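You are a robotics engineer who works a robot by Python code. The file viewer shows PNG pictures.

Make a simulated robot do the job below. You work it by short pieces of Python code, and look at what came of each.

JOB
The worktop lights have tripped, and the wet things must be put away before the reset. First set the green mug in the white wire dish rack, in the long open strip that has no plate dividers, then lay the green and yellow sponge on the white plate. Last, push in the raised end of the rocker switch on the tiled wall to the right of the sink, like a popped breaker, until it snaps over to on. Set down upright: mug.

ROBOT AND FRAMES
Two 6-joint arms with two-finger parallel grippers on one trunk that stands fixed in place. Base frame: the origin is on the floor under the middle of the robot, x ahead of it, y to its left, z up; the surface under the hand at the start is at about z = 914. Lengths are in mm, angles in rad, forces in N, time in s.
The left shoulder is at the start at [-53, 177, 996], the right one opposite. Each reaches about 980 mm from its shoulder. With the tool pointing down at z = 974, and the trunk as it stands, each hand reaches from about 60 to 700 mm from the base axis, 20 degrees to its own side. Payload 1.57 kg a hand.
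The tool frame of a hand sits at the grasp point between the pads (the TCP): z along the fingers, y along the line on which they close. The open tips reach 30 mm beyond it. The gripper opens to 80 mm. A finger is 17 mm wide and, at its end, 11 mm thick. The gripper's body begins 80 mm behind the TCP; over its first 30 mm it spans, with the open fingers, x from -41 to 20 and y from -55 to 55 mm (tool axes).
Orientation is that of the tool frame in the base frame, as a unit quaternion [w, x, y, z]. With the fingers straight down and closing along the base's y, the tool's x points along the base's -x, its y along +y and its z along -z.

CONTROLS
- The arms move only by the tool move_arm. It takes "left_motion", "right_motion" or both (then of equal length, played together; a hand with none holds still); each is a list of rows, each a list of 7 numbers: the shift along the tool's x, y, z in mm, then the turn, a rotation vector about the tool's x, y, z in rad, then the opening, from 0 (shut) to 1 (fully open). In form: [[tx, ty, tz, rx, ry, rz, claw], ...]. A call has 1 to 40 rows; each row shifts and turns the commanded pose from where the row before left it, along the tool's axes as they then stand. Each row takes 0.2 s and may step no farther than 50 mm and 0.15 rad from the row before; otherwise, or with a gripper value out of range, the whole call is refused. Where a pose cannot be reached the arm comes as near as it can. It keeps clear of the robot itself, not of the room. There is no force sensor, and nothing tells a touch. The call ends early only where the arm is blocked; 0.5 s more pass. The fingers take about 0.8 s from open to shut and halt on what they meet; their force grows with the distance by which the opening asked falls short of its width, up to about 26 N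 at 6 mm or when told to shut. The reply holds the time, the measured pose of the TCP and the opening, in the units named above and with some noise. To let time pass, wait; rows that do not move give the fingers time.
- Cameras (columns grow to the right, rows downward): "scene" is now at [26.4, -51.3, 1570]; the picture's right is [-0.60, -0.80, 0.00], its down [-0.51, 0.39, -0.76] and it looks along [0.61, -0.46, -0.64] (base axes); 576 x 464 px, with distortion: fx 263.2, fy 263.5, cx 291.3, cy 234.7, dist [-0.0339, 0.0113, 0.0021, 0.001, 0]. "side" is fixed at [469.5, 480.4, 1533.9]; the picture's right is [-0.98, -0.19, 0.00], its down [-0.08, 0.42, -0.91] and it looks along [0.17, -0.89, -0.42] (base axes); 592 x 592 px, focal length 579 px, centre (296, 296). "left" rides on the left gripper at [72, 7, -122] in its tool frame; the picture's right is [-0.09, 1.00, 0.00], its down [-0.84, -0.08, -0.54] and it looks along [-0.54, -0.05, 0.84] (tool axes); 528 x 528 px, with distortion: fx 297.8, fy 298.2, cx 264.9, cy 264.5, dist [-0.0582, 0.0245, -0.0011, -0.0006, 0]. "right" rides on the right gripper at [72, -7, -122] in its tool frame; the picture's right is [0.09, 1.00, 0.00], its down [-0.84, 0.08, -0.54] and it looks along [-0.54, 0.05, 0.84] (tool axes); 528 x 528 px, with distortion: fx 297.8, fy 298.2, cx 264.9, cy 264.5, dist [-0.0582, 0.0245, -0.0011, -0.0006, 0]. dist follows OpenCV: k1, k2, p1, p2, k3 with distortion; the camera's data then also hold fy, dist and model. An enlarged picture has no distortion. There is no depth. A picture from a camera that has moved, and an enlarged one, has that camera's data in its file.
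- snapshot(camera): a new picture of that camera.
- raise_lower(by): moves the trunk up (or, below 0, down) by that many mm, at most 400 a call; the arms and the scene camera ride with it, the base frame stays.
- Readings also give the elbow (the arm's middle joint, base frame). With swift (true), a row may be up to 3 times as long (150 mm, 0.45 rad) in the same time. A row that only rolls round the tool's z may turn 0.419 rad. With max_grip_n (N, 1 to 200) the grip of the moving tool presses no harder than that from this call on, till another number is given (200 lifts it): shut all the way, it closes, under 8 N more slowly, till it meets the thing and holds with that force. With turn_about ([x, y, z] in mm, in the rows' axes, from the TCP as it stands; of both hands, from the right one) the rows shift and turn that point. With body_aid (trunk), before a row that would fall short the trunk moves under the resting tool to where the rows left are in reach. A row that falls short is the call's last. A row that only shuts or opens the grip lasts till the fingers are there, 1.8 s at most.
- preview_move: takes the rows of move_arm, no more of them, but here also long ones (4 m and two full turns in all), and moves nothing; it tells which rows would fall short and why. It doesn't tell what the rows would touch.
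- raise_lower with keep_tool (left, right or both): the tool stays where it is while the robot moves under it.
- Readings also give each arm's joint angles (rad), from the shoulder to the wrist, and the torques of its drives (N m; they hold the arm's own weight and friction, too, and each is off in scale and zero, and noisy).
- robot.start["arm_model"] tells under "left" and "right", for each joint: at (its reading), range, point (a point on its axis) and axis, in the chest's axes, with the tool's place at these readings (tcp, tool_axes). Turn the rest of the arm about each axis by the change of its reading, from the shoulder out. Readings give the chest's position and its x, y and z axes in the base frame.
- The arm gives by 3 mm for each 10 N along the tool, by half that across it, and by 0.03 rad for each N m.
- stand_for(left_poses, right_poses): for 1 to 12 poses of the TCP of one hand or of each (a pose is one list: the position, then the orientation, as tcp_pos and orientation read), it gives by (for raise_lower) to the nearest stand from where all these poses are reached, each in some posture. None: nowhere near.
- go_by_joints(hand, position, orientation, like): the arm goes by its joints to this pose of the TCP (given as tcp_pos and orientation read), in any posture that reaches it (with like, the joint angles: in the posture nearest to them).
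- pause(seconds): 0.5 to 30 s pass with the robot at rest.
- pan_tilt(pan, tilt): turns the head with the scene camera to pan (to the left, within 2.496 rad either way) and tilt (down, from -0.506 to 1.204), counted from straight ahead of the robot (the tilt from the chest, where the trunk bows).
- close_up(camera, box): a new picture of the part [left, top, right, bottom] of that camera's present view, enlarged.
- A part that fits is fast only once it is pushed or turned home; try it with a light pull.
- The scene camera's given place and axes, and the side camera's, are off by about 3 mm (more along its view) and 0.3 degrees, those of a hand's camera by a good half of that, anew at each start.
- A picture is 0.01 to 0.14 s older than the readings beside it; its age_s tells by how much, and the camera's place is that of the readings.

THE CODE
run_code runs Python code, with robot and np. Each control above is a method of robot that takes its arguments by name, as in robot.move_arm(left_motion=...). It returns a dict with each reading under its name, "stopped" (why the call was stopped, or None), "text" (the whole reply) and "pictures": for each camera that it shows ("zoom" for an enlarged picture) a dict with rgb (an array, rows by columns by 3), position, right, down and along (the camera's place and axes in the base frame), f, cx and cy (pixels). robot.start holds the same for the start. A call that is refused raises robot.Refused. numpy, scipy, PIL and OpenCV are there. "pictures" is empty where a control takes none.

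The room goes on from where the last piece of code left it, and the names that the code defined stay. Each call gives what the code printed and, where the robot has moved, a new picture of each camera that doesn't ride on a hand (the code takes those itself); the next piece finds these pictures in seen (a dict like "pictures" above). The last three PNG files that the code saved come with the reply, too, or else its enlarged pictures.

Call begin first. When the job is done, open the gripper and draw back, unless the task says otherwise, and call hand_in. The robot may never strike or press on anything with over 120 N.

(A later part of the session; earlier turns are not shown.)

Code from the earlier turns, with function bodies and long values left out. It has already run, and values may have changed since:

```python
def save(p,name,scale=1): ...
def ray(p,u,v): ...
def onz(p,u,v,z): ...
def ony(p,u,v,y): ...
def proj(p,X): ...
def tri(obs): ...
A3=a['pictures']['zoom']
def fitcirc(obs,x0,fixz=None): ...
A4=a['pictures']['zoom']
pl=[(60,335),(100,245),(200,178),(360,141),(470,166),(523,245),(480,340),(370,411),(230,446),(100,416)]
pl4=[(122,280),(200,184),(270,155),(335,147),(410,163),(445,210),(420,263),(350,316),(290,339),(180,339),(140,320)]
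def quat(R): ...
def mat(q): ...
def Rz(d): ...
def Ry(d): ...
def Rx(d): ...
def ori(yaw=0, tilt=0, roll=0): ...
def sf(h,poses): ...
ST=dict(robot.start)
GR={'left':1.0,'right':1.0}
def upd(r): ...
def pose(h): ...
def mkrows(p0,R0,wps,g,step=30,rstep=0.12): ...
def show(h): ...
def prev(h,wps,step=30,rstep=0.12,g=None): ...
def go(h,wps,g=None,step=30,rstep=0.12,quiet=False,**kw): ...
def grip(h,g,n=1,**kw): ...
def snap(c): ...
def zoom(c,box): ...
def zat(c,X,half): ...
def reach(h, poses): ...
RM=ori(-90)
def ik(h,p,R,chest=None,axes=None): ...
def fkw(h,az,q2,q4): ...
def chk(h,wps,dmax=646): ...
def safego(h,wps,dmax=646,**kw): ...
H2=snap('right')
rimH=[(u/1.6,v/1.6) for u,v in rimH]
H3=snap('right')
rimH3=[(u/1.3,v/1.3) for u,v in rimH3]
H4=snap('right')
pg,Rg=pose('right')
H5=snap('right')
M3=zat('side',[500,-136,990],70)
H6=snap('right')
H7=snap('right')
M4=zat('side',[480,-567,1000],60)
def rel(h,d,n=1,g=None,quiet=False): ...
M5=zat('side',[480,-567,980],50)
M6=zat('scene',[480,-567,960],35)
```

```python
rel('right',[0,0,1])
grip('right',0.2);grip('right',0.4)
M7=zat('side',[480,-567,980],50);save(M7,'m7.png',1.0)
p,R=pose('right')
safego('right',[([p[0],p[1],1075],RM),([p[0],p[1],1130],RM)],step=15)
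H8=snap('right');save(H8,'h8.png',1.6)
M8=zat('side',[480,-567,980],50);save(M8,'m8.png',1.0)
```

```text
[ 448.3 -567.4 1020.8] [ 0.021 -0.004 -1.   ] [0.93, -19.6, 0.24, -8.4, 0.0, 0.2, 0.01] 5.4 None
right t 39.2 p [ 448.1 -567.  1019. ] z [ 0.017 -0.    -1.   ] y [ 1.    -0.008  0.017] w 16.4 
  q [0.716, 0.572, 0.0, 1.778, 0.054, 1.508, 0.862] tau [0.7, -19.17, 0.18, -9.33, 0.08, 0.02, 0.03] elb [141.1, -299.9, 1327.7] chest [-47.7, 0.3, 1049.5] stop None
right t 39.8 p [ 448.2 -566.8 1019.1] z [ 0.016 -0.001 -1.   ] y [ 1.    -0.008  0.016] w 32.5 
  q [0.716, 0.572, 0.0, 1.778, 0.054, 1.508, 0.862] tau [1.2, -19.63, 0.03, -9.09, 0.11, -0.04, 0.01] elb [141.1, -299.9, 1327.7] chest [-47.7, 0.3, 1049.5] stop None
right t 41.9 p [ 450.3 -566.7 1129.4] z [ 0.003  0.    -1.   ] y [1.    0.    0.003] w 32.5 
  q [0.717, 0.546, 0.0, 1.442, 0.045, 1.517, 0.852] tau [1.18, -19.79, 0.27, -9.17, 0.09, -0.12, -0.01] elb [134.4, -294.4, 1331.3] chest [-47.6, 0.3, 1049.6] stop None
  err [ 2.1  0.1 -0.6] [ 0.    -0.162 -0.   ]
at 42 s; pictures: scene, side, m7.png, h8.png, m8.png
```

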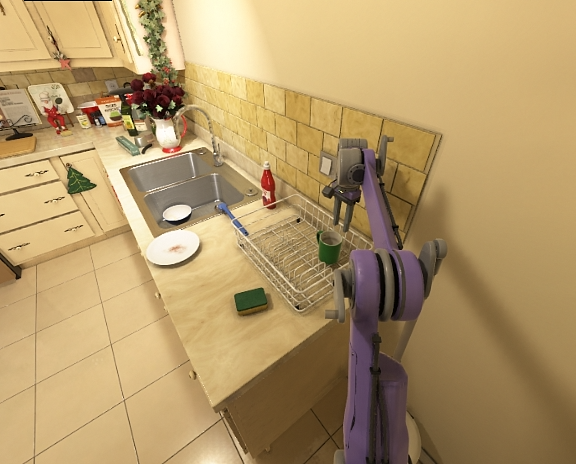

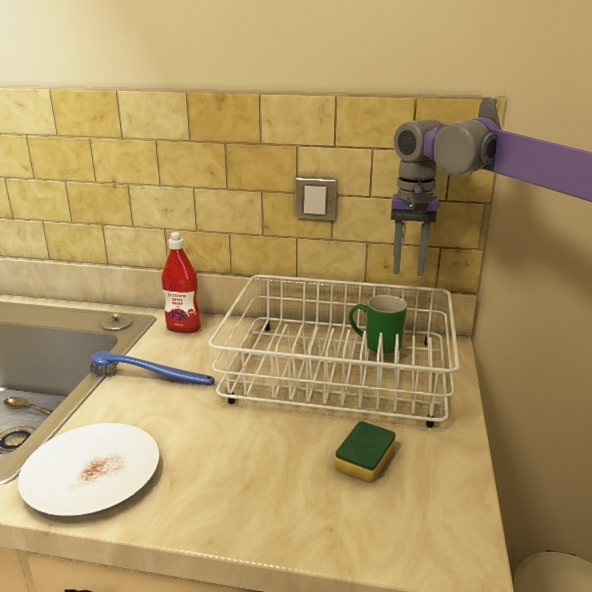

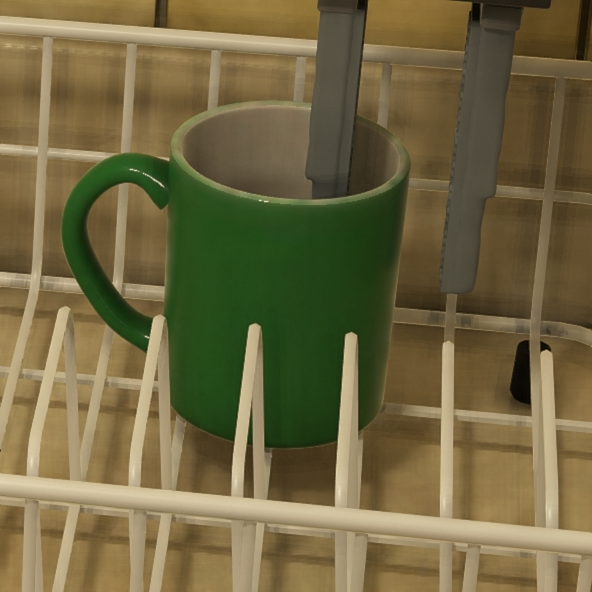

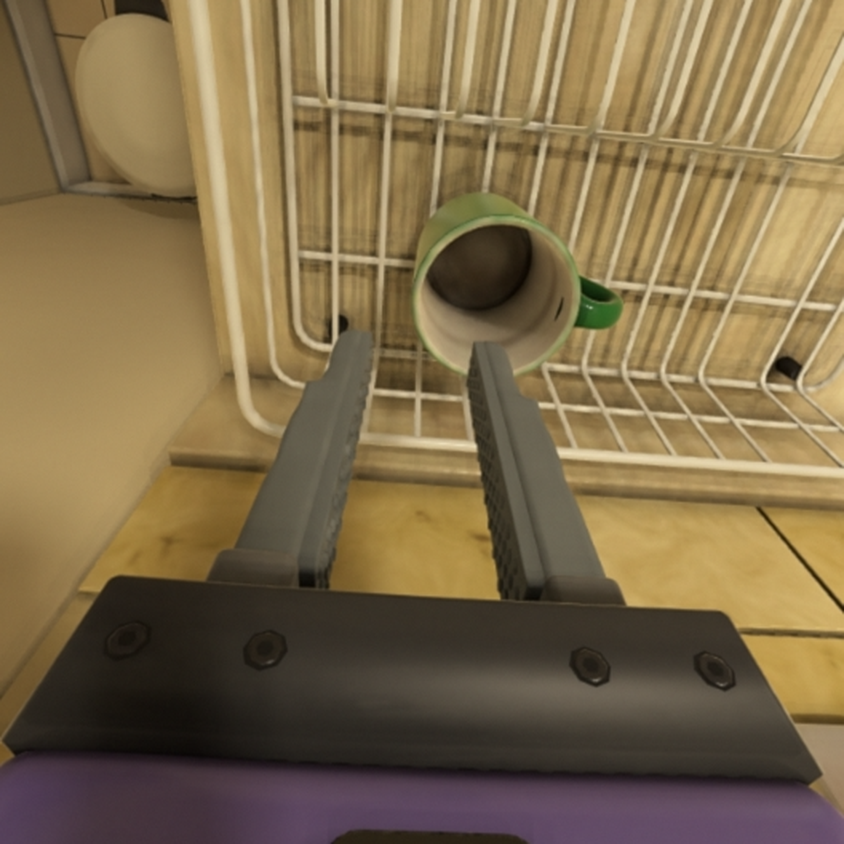

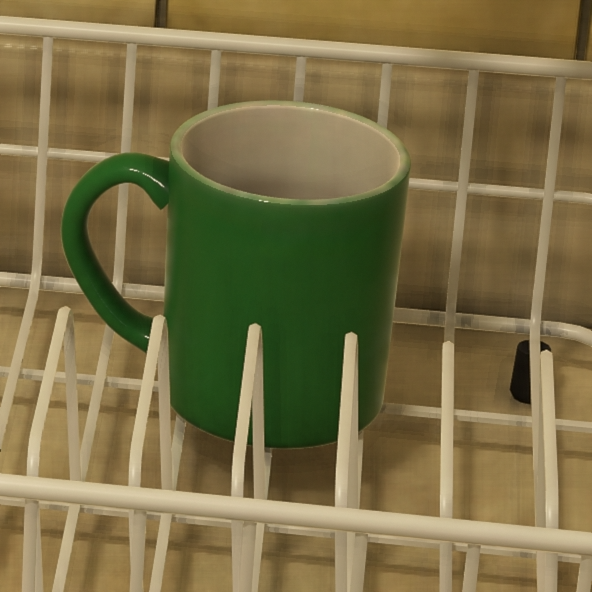

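```python
safego('right',[([480,-400,1140],RM),([500,-235,1090],ori(-109))],g=1.0)
H9=snap('right');H9z=zoom('right',[170,70,370,270]);save(H9z,'h9.png',1.6)
P1=zat('side',[497,-249,930],50);save(P1,'p1.png')
for tilt in (35,40,45,50):
    for x in (850,865,880):
        print(tilt,x,ik('right',[x,-140,950],ori(2,tilt)),ik('right',[x,-140,990],ori(2,tilt))['d'])
print(ik('right',[500,-240,945],ori(-109.4,45)))
```

```text
right t 44.8 p [ 497.8 -234.4 1090.1] z [-0.008 -0.006 -1.   ] y [ 0.947 -0.321 -0.006] w 79.9 
  q [0.113, 0.258, 0.0, 1.679, 0.002, 1.511, 1.784] tau [0.62, -15.94, 0.27, -8.82, 0.16, -0.07, -0.02] elb [93.0, -184.8, 1372.0] chest [-47.6, 0.4, 1049.6] stop None
  err [-2.2  0.6  0.1] [-0.333  0.466  0.288]
35 850 {'d': 649, 'az': np.float64(0.043), 'q2': np.float64(1.191), 'q4': np.float64(1.555), 'q6': np.float64(0.892)} 656
35 865 {'d': 664, 'q2': None} 671
35 880 {'d': 679, 'q2': None} 685
40 850 {'d': 633, 'az': np.float64(0.043), 'q2': np.float64(1.103), 'q4': np.float64(1.682), 'q6': np.float64(0.805)} 639
40 865 {'d': 647, 'az': np.float64(0.043), 'q2': np.float64(1.196), 'q4': np.float64(1.587), 'q6': np.float64(0.805)} 653
40 880 {'d': 662, 'q2': None} 668
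45 850 {'d': 617, 'az': np.float64(0.044), 'q2': np.float64(1.051), 'q4': np.float64(1.776), 'q6': np.float64(0.717)} 623
45 865 {'d': 632, 'az': np.float64(0.043), 'q2': np.float64(1.121), 'q4': np.float64(1.705), 'q6': np.float64(0.717)} 637
45 880 {'d': 647, 'az': np.float64(0.042), 'q2': np.float64(1.212), 'q4': np.float64(1.611), 'q6': np.float64(0.717)} 652
50 850 {'d': 603, 'az': np.float64(0.044), 'q2': np.float64(1.018), 'q4': np.float64(1.857), 'q6': np.float64(0.63)} 608
50 865 {'d': 618, 'az': np.float64(0.043), 'q2': np.float64(1.077), 'q4': np.float64(1.796), 'q6': np.float64(0.63)} 622
50 880 {'d': 633, 'az': np.float64(0.042), 'q2': np.float64(1.147), 'q4': np.float64(1.723), 'q6': np.float64(0.63)} 637
{'d': 479, 'az': np.float64(0.145), 'q2': np.float64(0.658), 'q4': np.float64(2.177), 'q6': np.float64(1.855)}
at 45 s; pictures: scene, side, h9.png, p1.png
```

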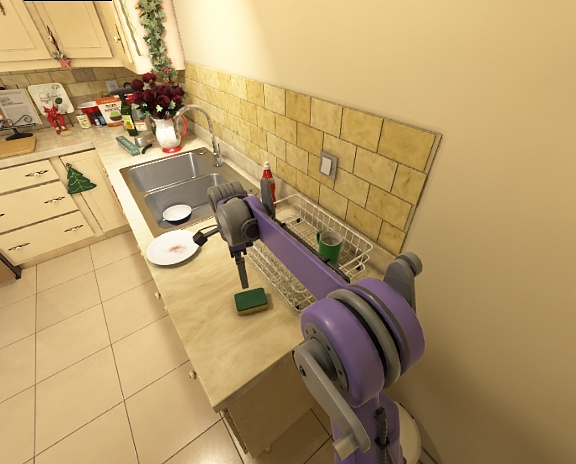

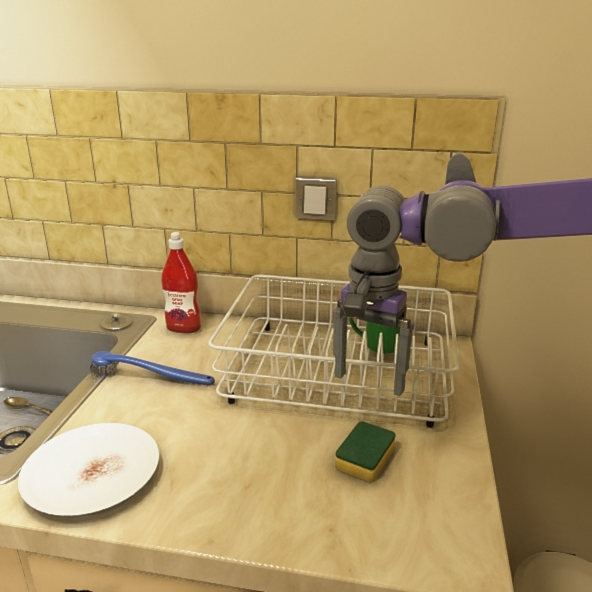

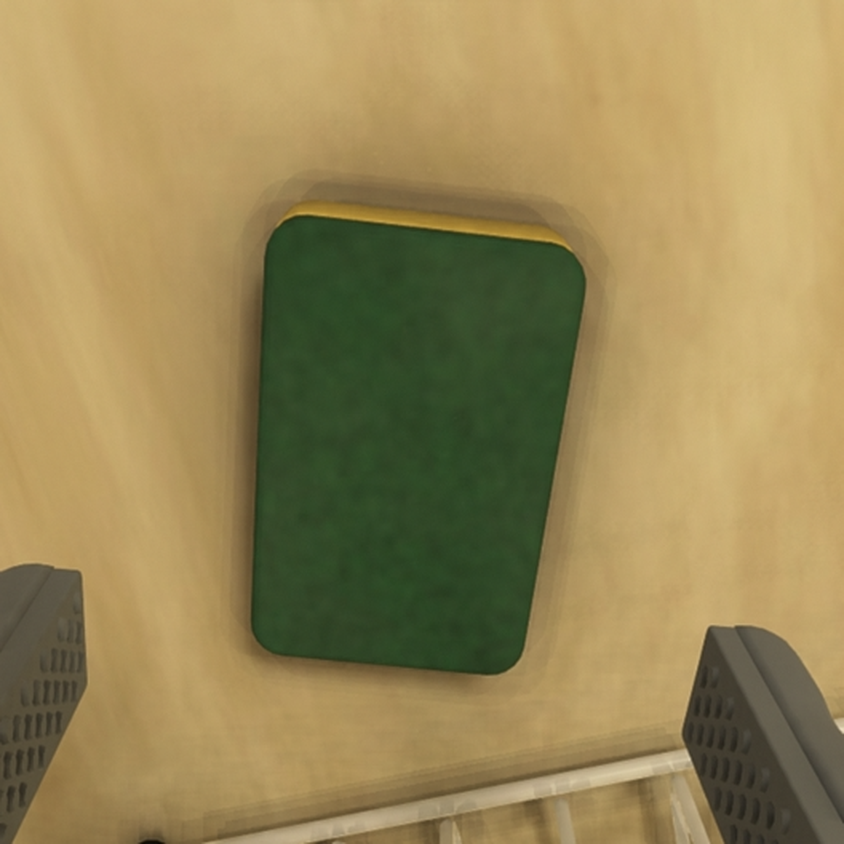

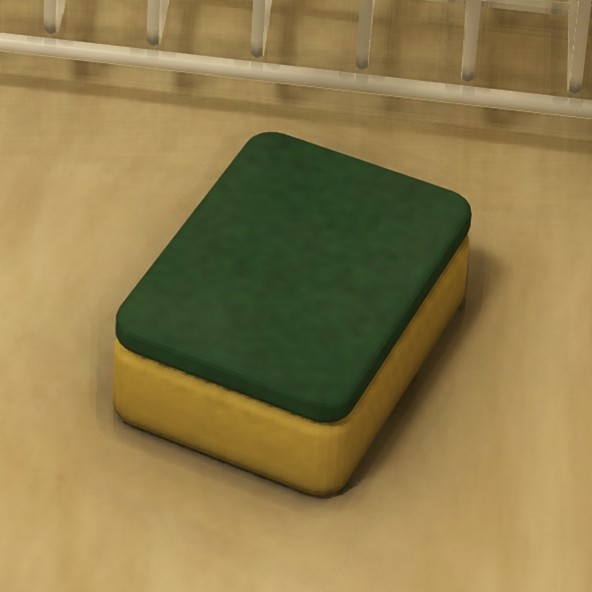

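```python
cs=[(267,212),(590,246),(520,677),(250,653)]
for z in (942,945):
    C=np.array([onz(H9z,u/1.6,v/1.6,z) for u,v in cs]);print(C,C.mean(0),[np.linalg.norm(C[i]-C[(i+1)%4]).round(1) for i in range(4)])
    d=(C[2]+C[3]-C[0]-C[1]);print(np.degrees(np.arctan2(d[1],d[0])))
cp=[(339,418),(110,322),(260,127),(477,198)]
print([tri([(H9z,a[0]/1.6,a[1]/1.6),(P1,*b)]) for a,b in zip(cs,cp)])
print(onz(P1,220,460,914),onz(P1,410,385,914))
```

```text
[[ 481.583 -187.409  942.   ]
 [ 543.254 -208.424  942.   ]
 [ 512.143 -300.25   942.   ]
 [ 449.645 -278.936  942.   ]] [ 496.656 -243.755  942.   ] [np.float64(65.2), np.float64(97.0), np.float64(66.0), np.float64(96.9)]
-108.97667475051941
[[ 481.97  -187.134  945.   ]
 [ 542.96  -207.916  945.   ]
 [ 512.192 -298.727  945.   ]
 [ 450.385 -277.649  945.   ]] [ 496.877 -242.856  945.   ] [np.float64(64.4), np.float64(95.9), np.float64(65.3), np.float64(95.9)]
-108.97667475051942
[(array([ 482.369, -187.   ,  946.009]), [0.3, 0.3]), (array([ 542.357, -207.136,  949.617]), [0.1, 0.1]), (array([ 512.178, -297.534,  947.365]), [0.1, 0.1]), (array([ 451.797, -275.752,  949.066]), [0.4, 0.4])]
[ 512.185 -201.985  914.   ] [ 465.853 -239.328  914.   ]
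at 45 s; pictures: none, as the robot has not moved
```

```python
HD=np.array([np.cos(np.radians(-109)),np.sin(np.radians(-109)),0])
RS=ori(-109,50)
PS=np.array([497,-243.5,947.])-25*HD
print(PS,ik('right',PS,RS))
safego('right',[(PS+[0,0,100]-10*HD,RS),(PS+[0,0,45]-10*HD,RS)],step=20)
H10=snap('right');save(H10,'h10.png',1.6)
P2=zat('side',[510,-200,990],100);save(P2,'p2.png')
P3=zat('scene',[510,-200,970],50);save(P3,'p3.png')
```

```text
[ 505.139 -219.862  947.   ] {'d': 491, 'az': np.float64(0.198), 'q2': np.float64(0.712), 'q4': np.float64(2.176), 'q6': np.float64(1.921)}
right t 47.5 p [ 509.5 -212.4  993.2] z [-0.25  -0.721 -0.646] y [ 0.945 -0.328 -0.   ] w 79.9 
  q [-0.211, 0.649, 0.0, 2.051, -0.784, 1.932, 1.997] tau [-0.02, -20.11, 0.13, -7.56, -0.49, 0.14, 0.07] elb [205.9, -132.1, 1304.9] chest [-47.7, 0.2, 1049.6] stop None
  err [ 1.105 -1.993  1.2  ] [ 0.205 -0.058 -0.121]
at 47 s; pictures: scene, side, h10.png, p2.png, p3.png
```

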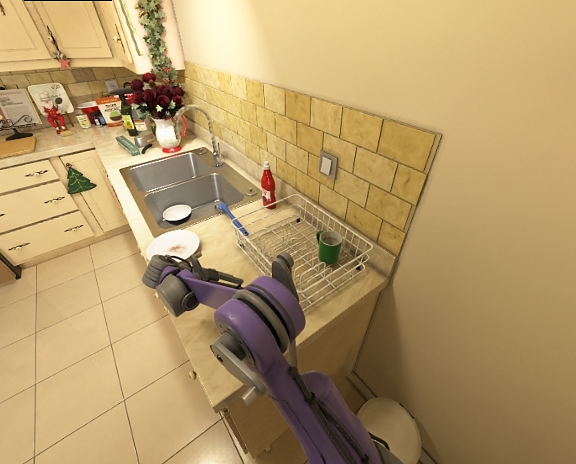

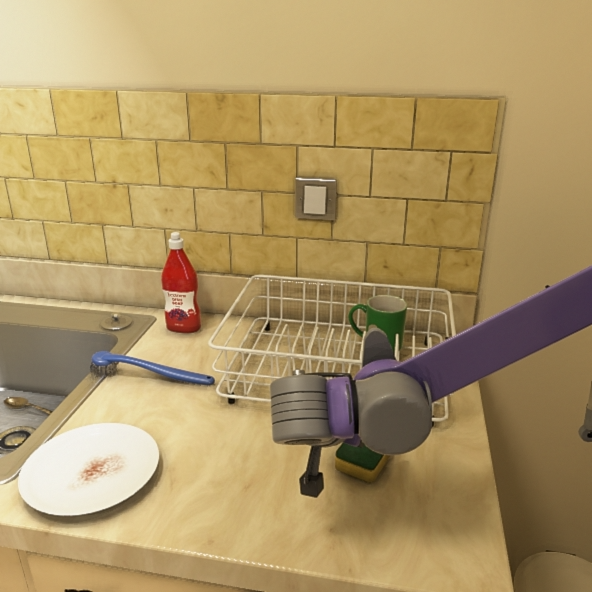

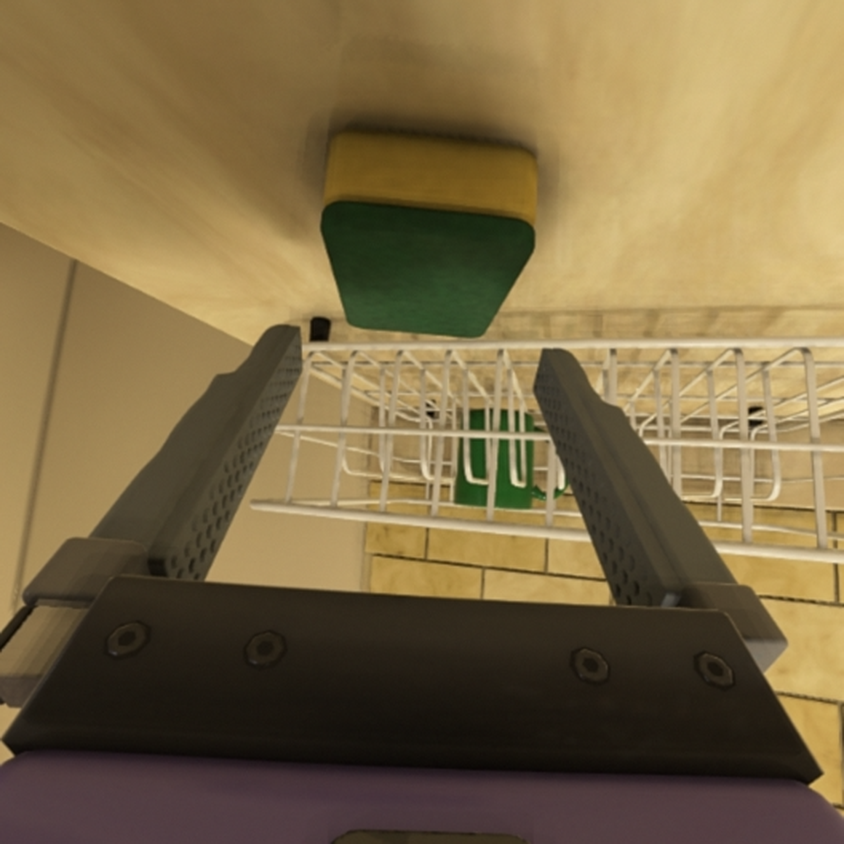

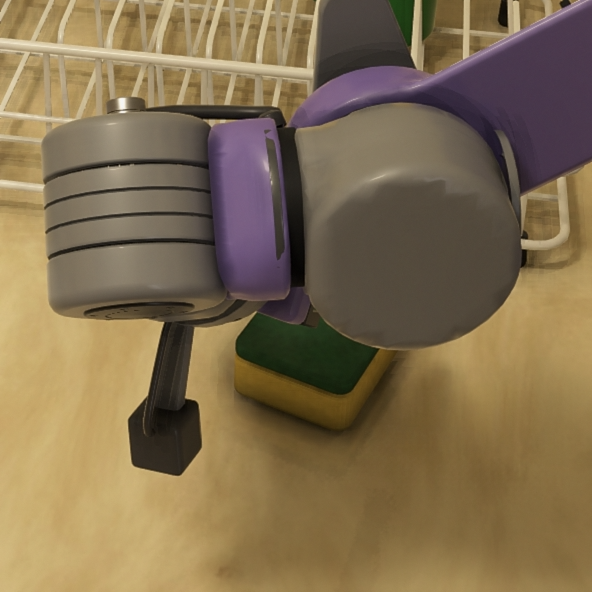

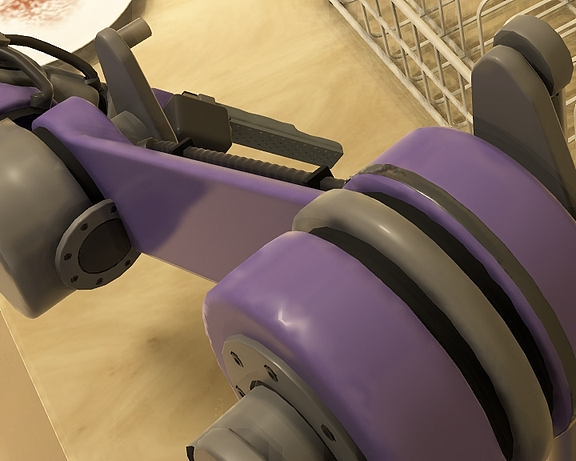

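```python
C10=np.array([onz(H10,u/1.6,v/1.6,946) for u,v in [(320,207),(536,225),(484,338),(348,325)]]);print(C10,C10.mean(0))
PS=np.array([497,-243.5,947.])-28*HD
safego('right',[(PS+[0,0,20]-5*HD,RS),(PS,RS)],step=10)
H11=snap('right');save(H11,'h11.png',1.6)
```

```text
[[ 484.971 -181.411  946.   ]
 [ 541.007 -199.04   946.   ]
 [ 512.122 -294.857  946.   ]
 [ 451.481 -272.192  946.   ]] [ 497.395 -236.875  946.   ]
right t 49.0 p [ 505.2 -214.8  947.1] z [-0.249 -0.72  -0.648] y [ 0.945 -0.326 -0.001] w 79.9 
  q [-0.206, 0.716, 0.0, 2.168, -0.785, 1.927, 1.991] tau [-0.75, -19.47, 0.16, -7.38, -0.48, 0.32, 0.05] elb [215.6, -133.7, 1293.8] chest [-47.6, 0.3, 1049.6] stop None
  err [-0.916  2.225  0.1  ] [ 0.389 -0.054 -0.048]
at 49 s; pictures: scene, side, h11.png
```

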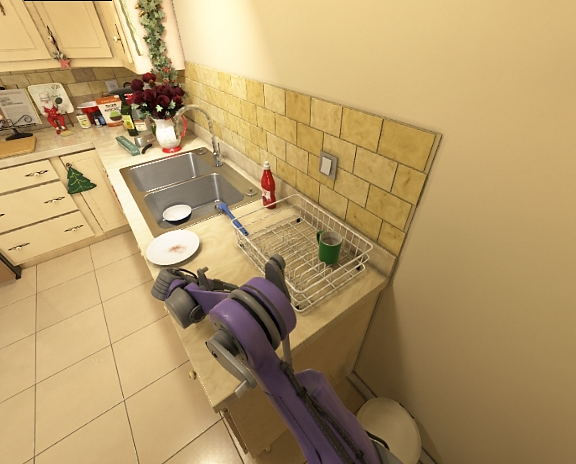

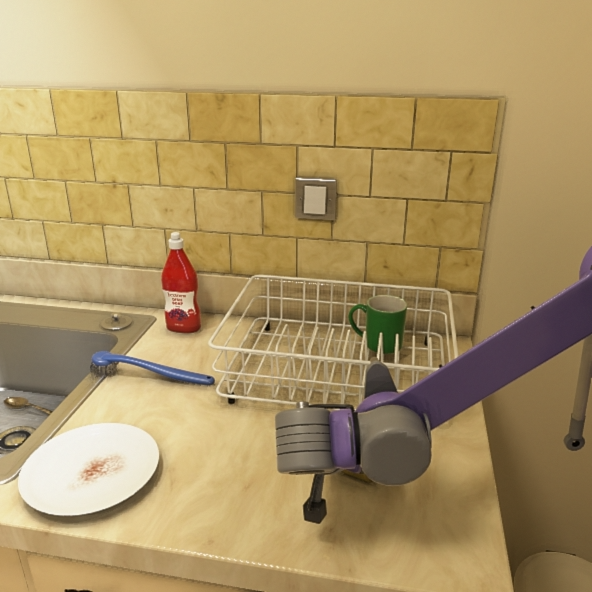

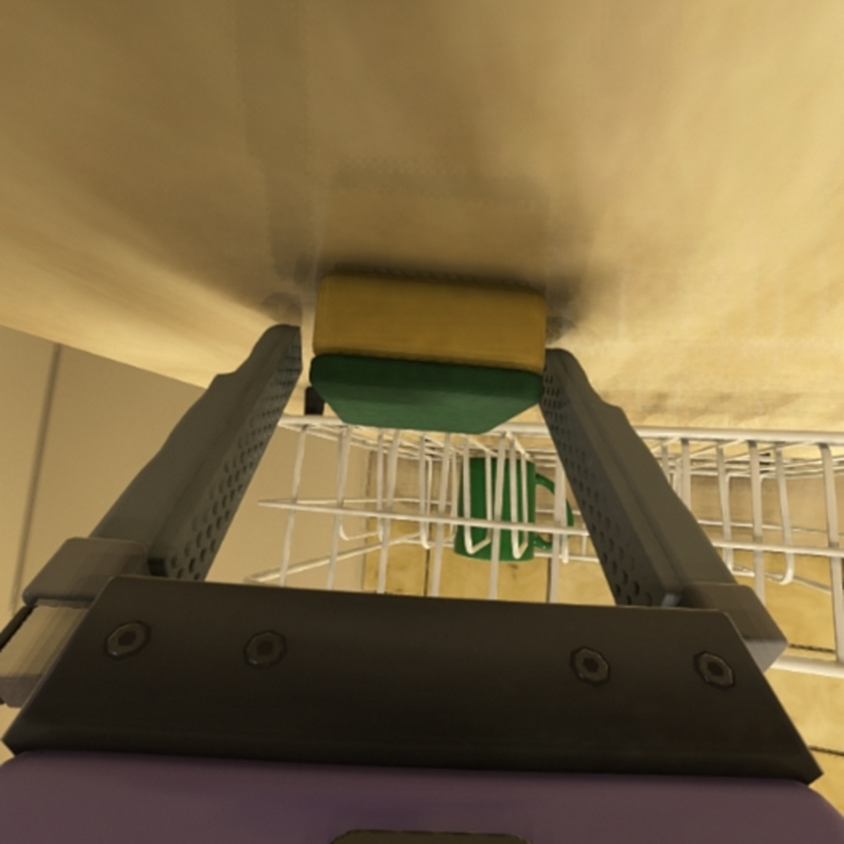

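```python
grip('right',0.0,n=2,max_grip_n=12)
ps,Rs=pose('right')
H12=snap('right');save(H12,'h12.png',1.3)
safego('right',[(ps+[0,0,20],RS),(ps+[0,0,70]-15*HD,RS)],step=12)
H13=snap('right');save(H13,'h13.png',1.3)
```

```text
right t 52.5 p [ 505.2 -214.3  947.6] z [-0.251 -0.723 -0.643] y [ 0.944 -0.329  0.001] w 41.7 
  q [-0.208, 0.717, 0.0, 2.168, -0.791, 1.93, 1.991] tau [0.44, -19.73, 0.19, -6.19, -0.34, 0.03, -0.05] elb [224.4, -130.5, 1289.5] chest [-47.8, 0.4, 1049.5] stop None
right t 54.7 p [ 511.7 -199.6 1016.8] z [-0.248 -0.725 -0.642] y [ 0.946 -0.323  0.   ] w 32.6 
  q [-0.232, 0.628, 0.0, 1.988, -0.785, 1.946, 2.005] tau [0.27, -19.49, 0.16, -8.05, -0.58, 0.29, -0.02] elb [195.6, -128.2, 1308.6] chest [-47.7, 0.3, 1049.6] stop None
  err [ 1.616  0.517 -0.8  ] [-0.042  0.013  0.135]
at 55 s; pictures: scene, side, h12.png, h13.png
```

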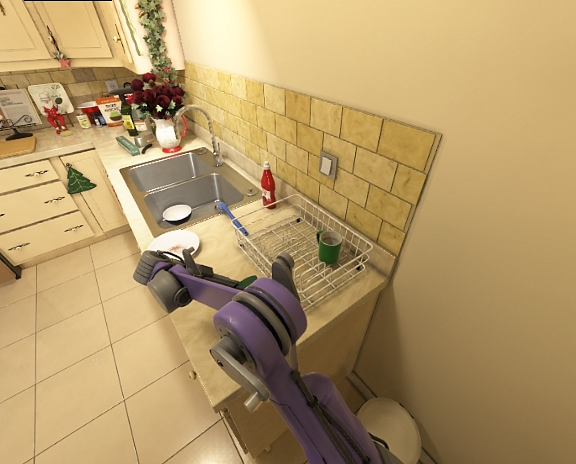

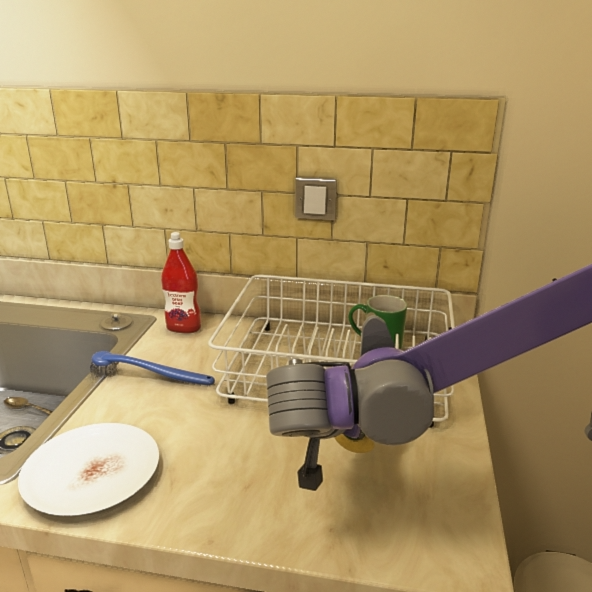

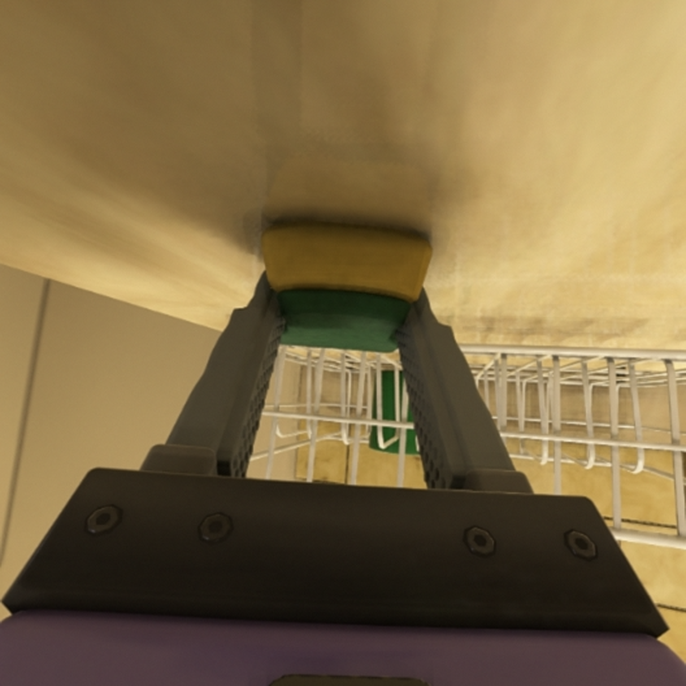

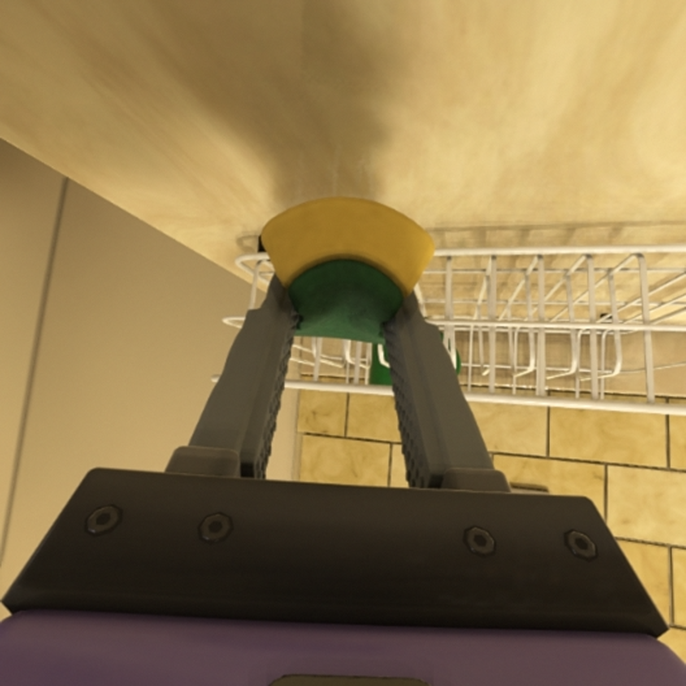

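```python
safego('right',[(ps+[0,0,30],RS),(ps+[0,0,7],RS)],step=15)
H14=snap('right');save(H14,'h14.png',1.2)
grip('right',0.55)
safego('right',[(ps+[0,0,1],RS)],step=5)
grip('right',0.7);grip('right',0.85);grip('right',1.0)
H15=snap('right');save(H15,'h15.png',1.6)
```

```text
right t 56.3 p [ 503.1 -215.1  956.2] z [-0.248 -0.725 -0.642] y [ 0.946 -0.323  0.   ] w 30.3 
  q [-0.208, 0.7, 0.0, 2.155, -0.792, 1.93, 1.988] tau [0.45, -19.54, 0.24, -6.71, -0.35, 0.08, -0.05] elb [212.9, -132.0, 1295.7] chest [-47.6, 0.3, 1049.6] stop None
  err [-2.1 -0.8  1.6] [-0.042  0.013  0.135]
right t 57.1 p [ 502.9 -215.2  956.1] z [-0.25  -0.726 -0.641] y [ 0.946 -0.325 -0.   ] w 45.2 
  q [-0.208, 0.698, 0.0, 2.155, -0.792, 1.93, 1.988] tau [-0.06, -19.56, 0.09, -7.3, -0.62, 0.23, 0.03] elb [212.9, -132.0, 1295.7] chest [-47.7, 0.3, 1049.5] stop None
right t 58.0 p [ 504.9 -213.8  947.2] z [-0.247 -0.723 -0.646] y [ 0.946 -0.324  0.001] w 45.9 
  q [-0.208, 0.714, 0.0, 2.168, -0.785, 1.927, 1.993] tau [-0.77, -18.63, 0.09, -6.3, -0.03, -0.04, 0.07] elb [219.8, -127.5, 1292.2] chest [-47.9, 0.3, 1049.6] stop None
  err [-0.3  0.5 -1.4] [ 0.192 -0.136  0.091]
right t 58.5 p [ 504.4 -213.3  946.4] z [-0.247 -0.724 -0.644] y [ 0.946 -0.324  0.002] w 56.7 
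  q [-0.208, 0.716, 0.0, 2.171, -0.787, 1.927, 1.993] tau [-0.12, -19.87, 0.06, -6.55, -0.27, 0.04, 0.01] elb [216.7, -130.6, 1290.0] chest [-47.8, 0.3, 1049.5] stop None
right t 59.3 p [ 504.4 -213.3  946.3] z [-0.247 -0.723 -0.646] y [ 0.946 -0.324  0.001] w 67.9 
  q [-0.208, 0.716, 0.0, 2.171, -0.787, 1.927, 1.993] tau [-0.13, -19.84, 0.34, -7.07, -0.58, 0.2, 0.02] elb [216.7, -130.6, 1290.0] chest [-47.7, 0.3, 1049.5] stop None
right t 60.3 p [ 504.4 -213.3  946.4] z [-0.247 -0.723 -0.646] y [ 0.946 -0.324  0.001] w 79.9 
  q [-0.208, 0.716, 0.0, 2.171, -0.787, 1.927, 1.993] tau [-0.09, -19.65, 0.39, -6.85, -0.56, 0.24, 0.02] elb [216.7, -130.6, 1290.0] chest [-47.7, 0.3, 1049.6] stop None
at 60 s; pictures: scene, side, h14.png, h15.png
```

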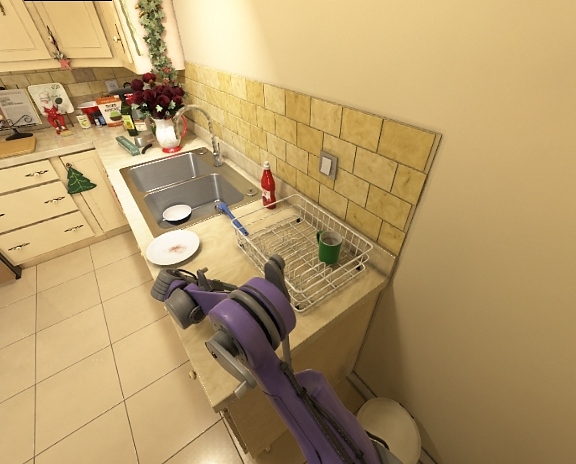

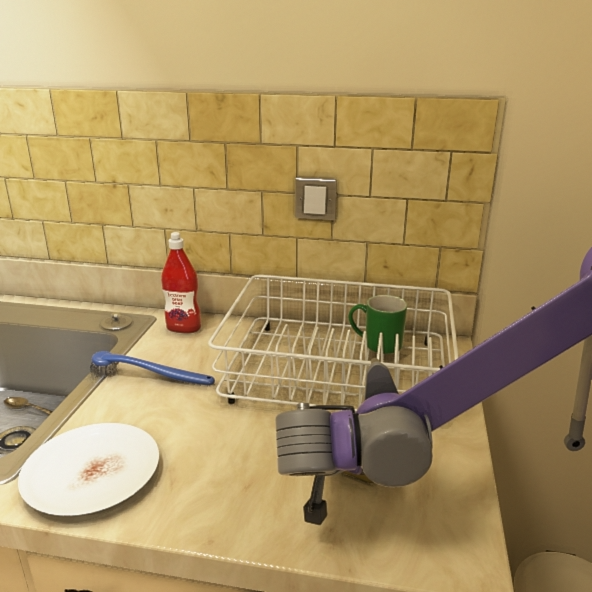

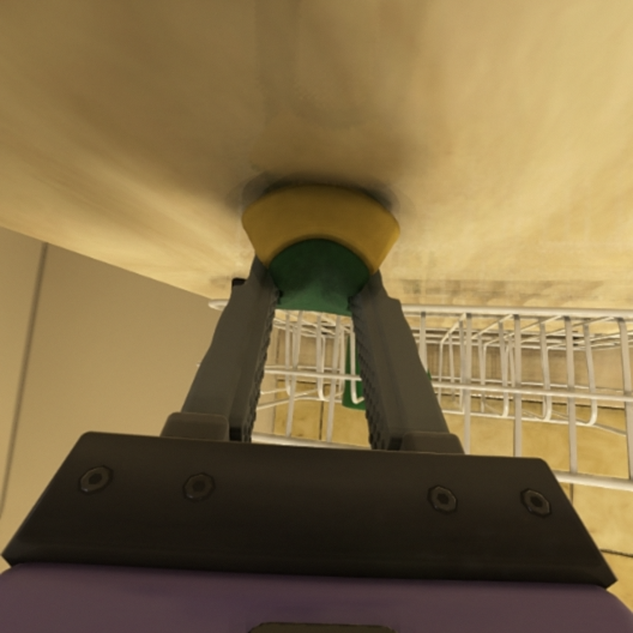

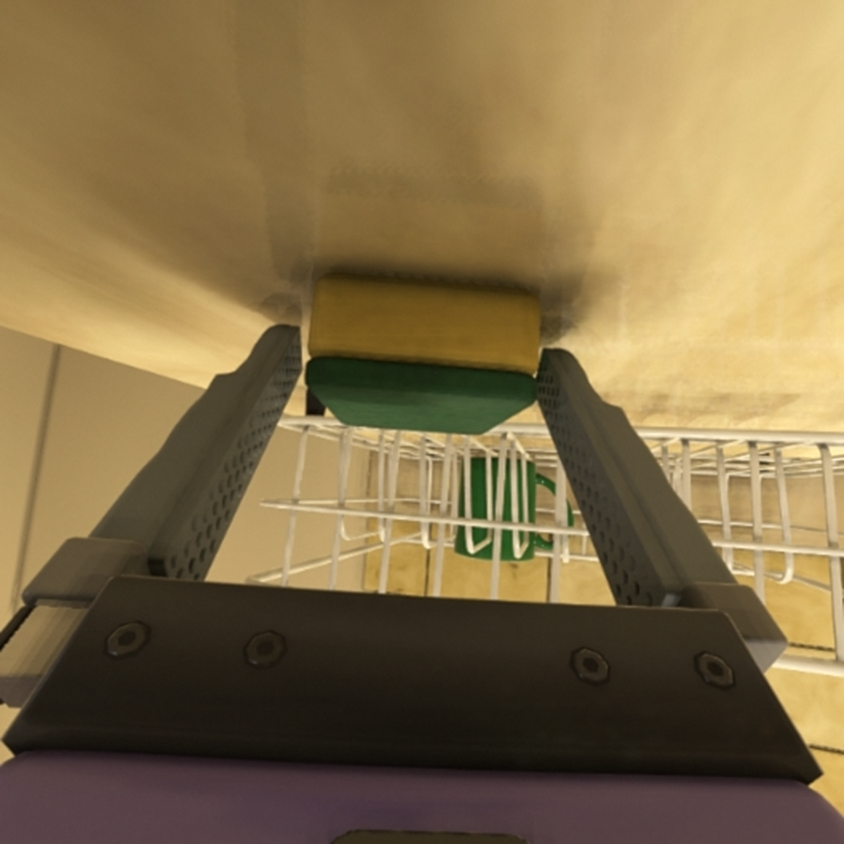

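```python
rel('right',[0,0,-1.5]+2*HD)
grip('right',0.8);grip('right',0.65,n=2)
ps,Rs=pose('right')
H16=snap('right');save(H16,'h16.png',1.3)
safego('right',[(ps+[0,0,25],RS)],step=8)
upd(robot.pause(seconds=1.0))
H17=snap('right');save(H17,'h17.png',1.3)
```

```text
[ 505.3 -216.1  945.2] [-0.247 -0.723 -0.646] [-0.01, -19.61, 0.11, -7.0, -0.62, 0.16, 0.01] 79.9 None
right t 66.0 p [ 505.3 -216.2  945.2] z [-0.247 -0.723 -0.646] y [ 0.946 -0.324  0.001] w 64.3 
  q [-0.204, 0.717, 0.0, 2.178, -0.787, 1.925, 1.99] tau [0.0, -19.75, 0.29, -7.02, -0.56, 0.24, 0.03] elb [218.8, -132.8, 1292.7] chest [-47.7, 0.3, 1049.6] stop None
right t 67.6 p [ 505.2 -216.1  945.7] z [-0.248 -0.722 -0.646] y [ 0.945 -0.326  0.002] w 53.5 
  q [-0.204, 0.716, 0.0, 2.176, -0.789, 1.925, 1.99] tau [0.01, -19.73, 0.2, -6.79, -0.52, 0.23, 0.02] elb [218.8, -132.8, 1292.7] chest [-47.7, 0.3, 1049.5] stop None
right t 68.9 p [ 504.7 -215.7  970.2] z [-0.248 -0.722 -0.646] y [ 0.945 -0.326  0.002] w 53.5 
  q [-0.206, 0.674, 0.0, 2.117, -0.789, 1.925, 1.991] tau [0.13, -19.98, 0.24, -7.14, -0.67, 0.18, -0.01] elb [208.0, -132.3, 1304.0] chest [-47.6, 0.3, 1049.5] stop None
  err [-0.5  0.4 -0.5] [ 0.18  -0.203 -0.053]
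at 70 s; pictures: scene, side, h16.png, h17.png
```

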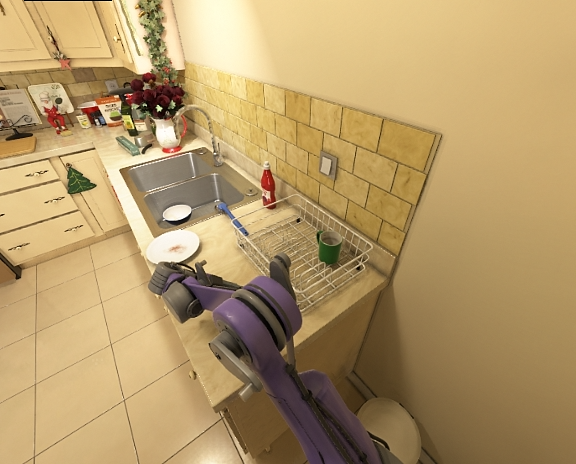

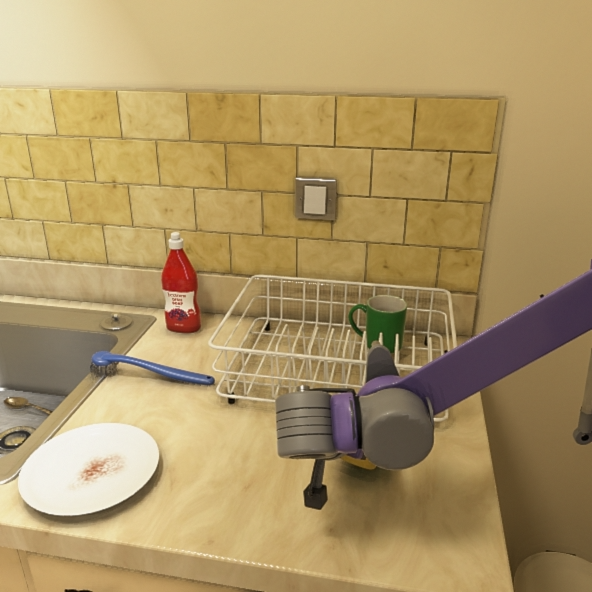

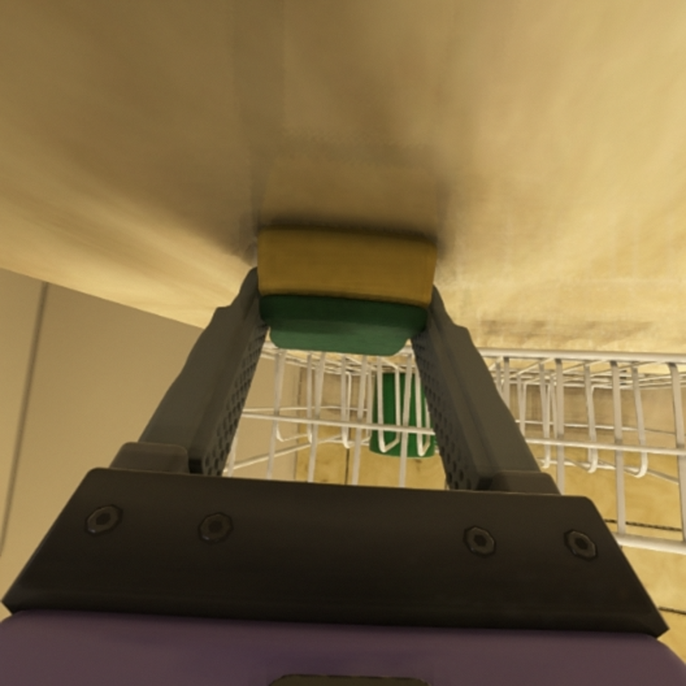

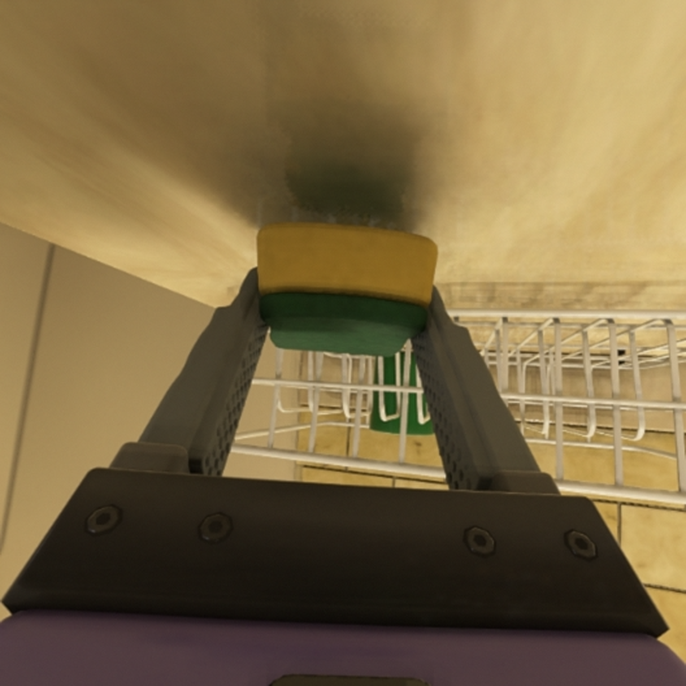

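```python
RP=ori(2,50)
safego('right',[([515,-190,1010],RS),([570,-160,1020],ori(-55,50)),([660,-150,1020],RP),([820,-140,995],RP)],step=25,rstep=0.1)
H18=snap('right');save(H18,'h18.png',1.3)
Q1=zat('side',[880,-140,950],90);save(Q1,'q1.png')
```

```text
right t 76.1 p [ 820.9 -139.3  993.6] z [ 0.762  0.03  -0.647] y [-0.039  0.999 -0.001] w 53.5 
  q [-0.045, 0.866, 0.0, 1.855, -0.012, 0.635, 0.012] tau [-0.51, -24.67, 0.24, -9.11, -0.03, -0.92, 0.06] elb [258.4, -165.9, 1253.0] chest [-47.6, 0.3, 1049.6] stop None
  err [ 0.9  0.7 -1.4] [-0.046  0.305  0.258]
at 76 s; pictures: scene, side, h18.png, q1.png
```

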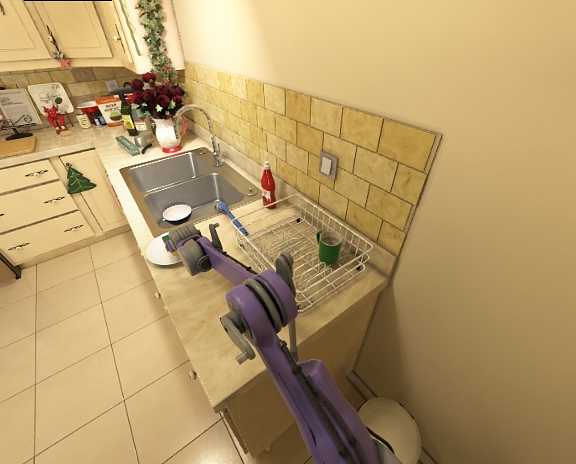

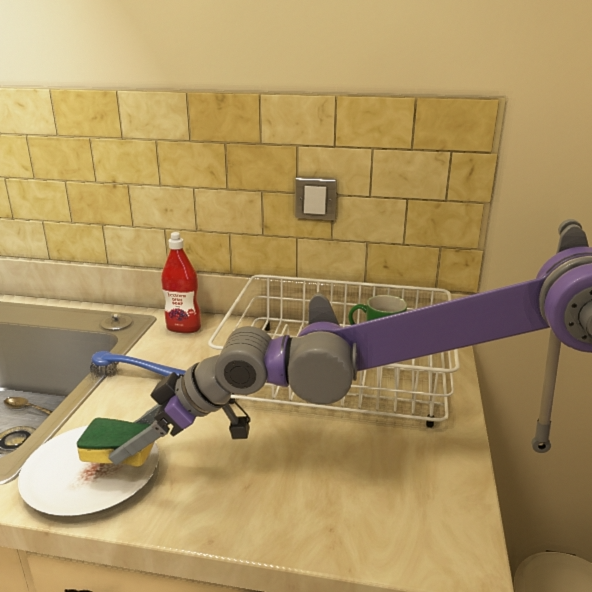

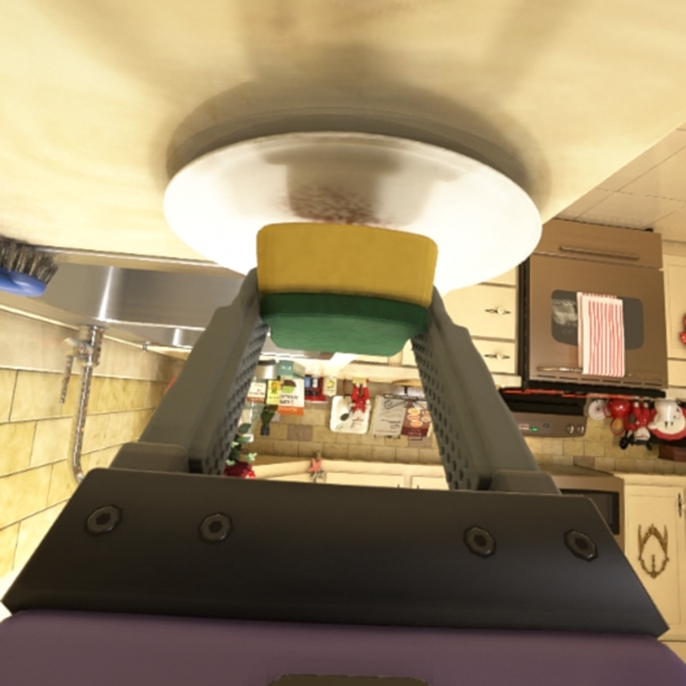

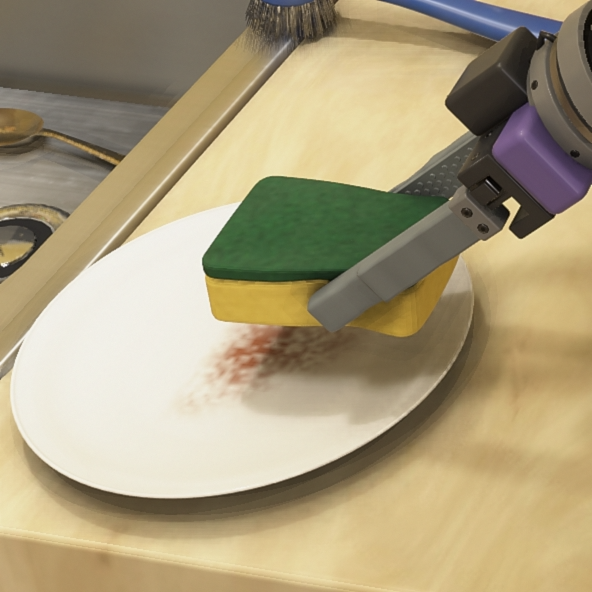

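```python
print('rod',tri([(seen['side'],541,446),(seen['scene'],294,358)]),ST['right_elbow'])
plH=[(164,203),(190,162),(250,139),(330,131),(420,143),(500,175),(541,222),(520,262),(460,286),(200,255)]
plH=[(u/1.3,v/1.3) for u,v in plH]
print(fitcirc([(A3,pl),(A4,pl4),(H18,plH)],[900,-140,930,100]))
for x in (860,868,875):
    k=ik('right',[x,-137,951],RP);print(x,k, -18+343*np.sin(k['q2']+.067),1047+343*np.cos(k['q2']+.067))
safego('right',[([866,-138,985],RP),([866,-138,964],RP)],step=12)
Q2=zat('side',[890,-140,940],80);save(Q2,'q2.png',1.3)
H19=snap('right');save(H19,'h19.png',1.3)
```

```text
rod (array([ 250.902, -230.791,  990.791]), [1.0, 1.0]) [258.4, -165.9, 1253.0]
(array([ 901.791, -134.441,  932.026,  100.999]), np.float64(2.0145977993459203))
860 {'d': 613, 'az': np.float64(0.047), 'q2': np.float64(1.056), 'q4': np.float64(1.815), 'q6': np.float64(0.63)} 291.18137892729385 1195.5122046318656
868 {'d': 621, 'az': np.float64(0.047), 'q2': np.float64(1.09), 'q4': np.float64(1.78), 'q6': np.float64(0.63)} 296.0511314648002 1184.9162311900916
875 {'d': 628, 'az': np.float64(0.046), 'q2': np.float64(1.122), 'q4': np.float64(1.747), 'q6': np.float64(0.63)} 300.3029172362608 1174.7977029483948
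right t 77.6 p [ 864.  -139.1  964.8] z [ 0.769  0.024 -0.639] y [-0.029  1.     0.002] w 53.5 
  q [-0.044, 1.052, 0.0, 1.775, -0.021, 0.625, 0.024] tau [0.0, -26.23, 0.3, -9.72, 0.05, -0.71, 0.01] elb [288.3, -163.5, 1197.6] chest [-47.5, 0.2, 1049.6] stop None
  err [-2.  -1.1  0.8] [ 0.103 -0.309 -0.311]
at 78 s; pictures: scene, side, q2.png, h19.png
```

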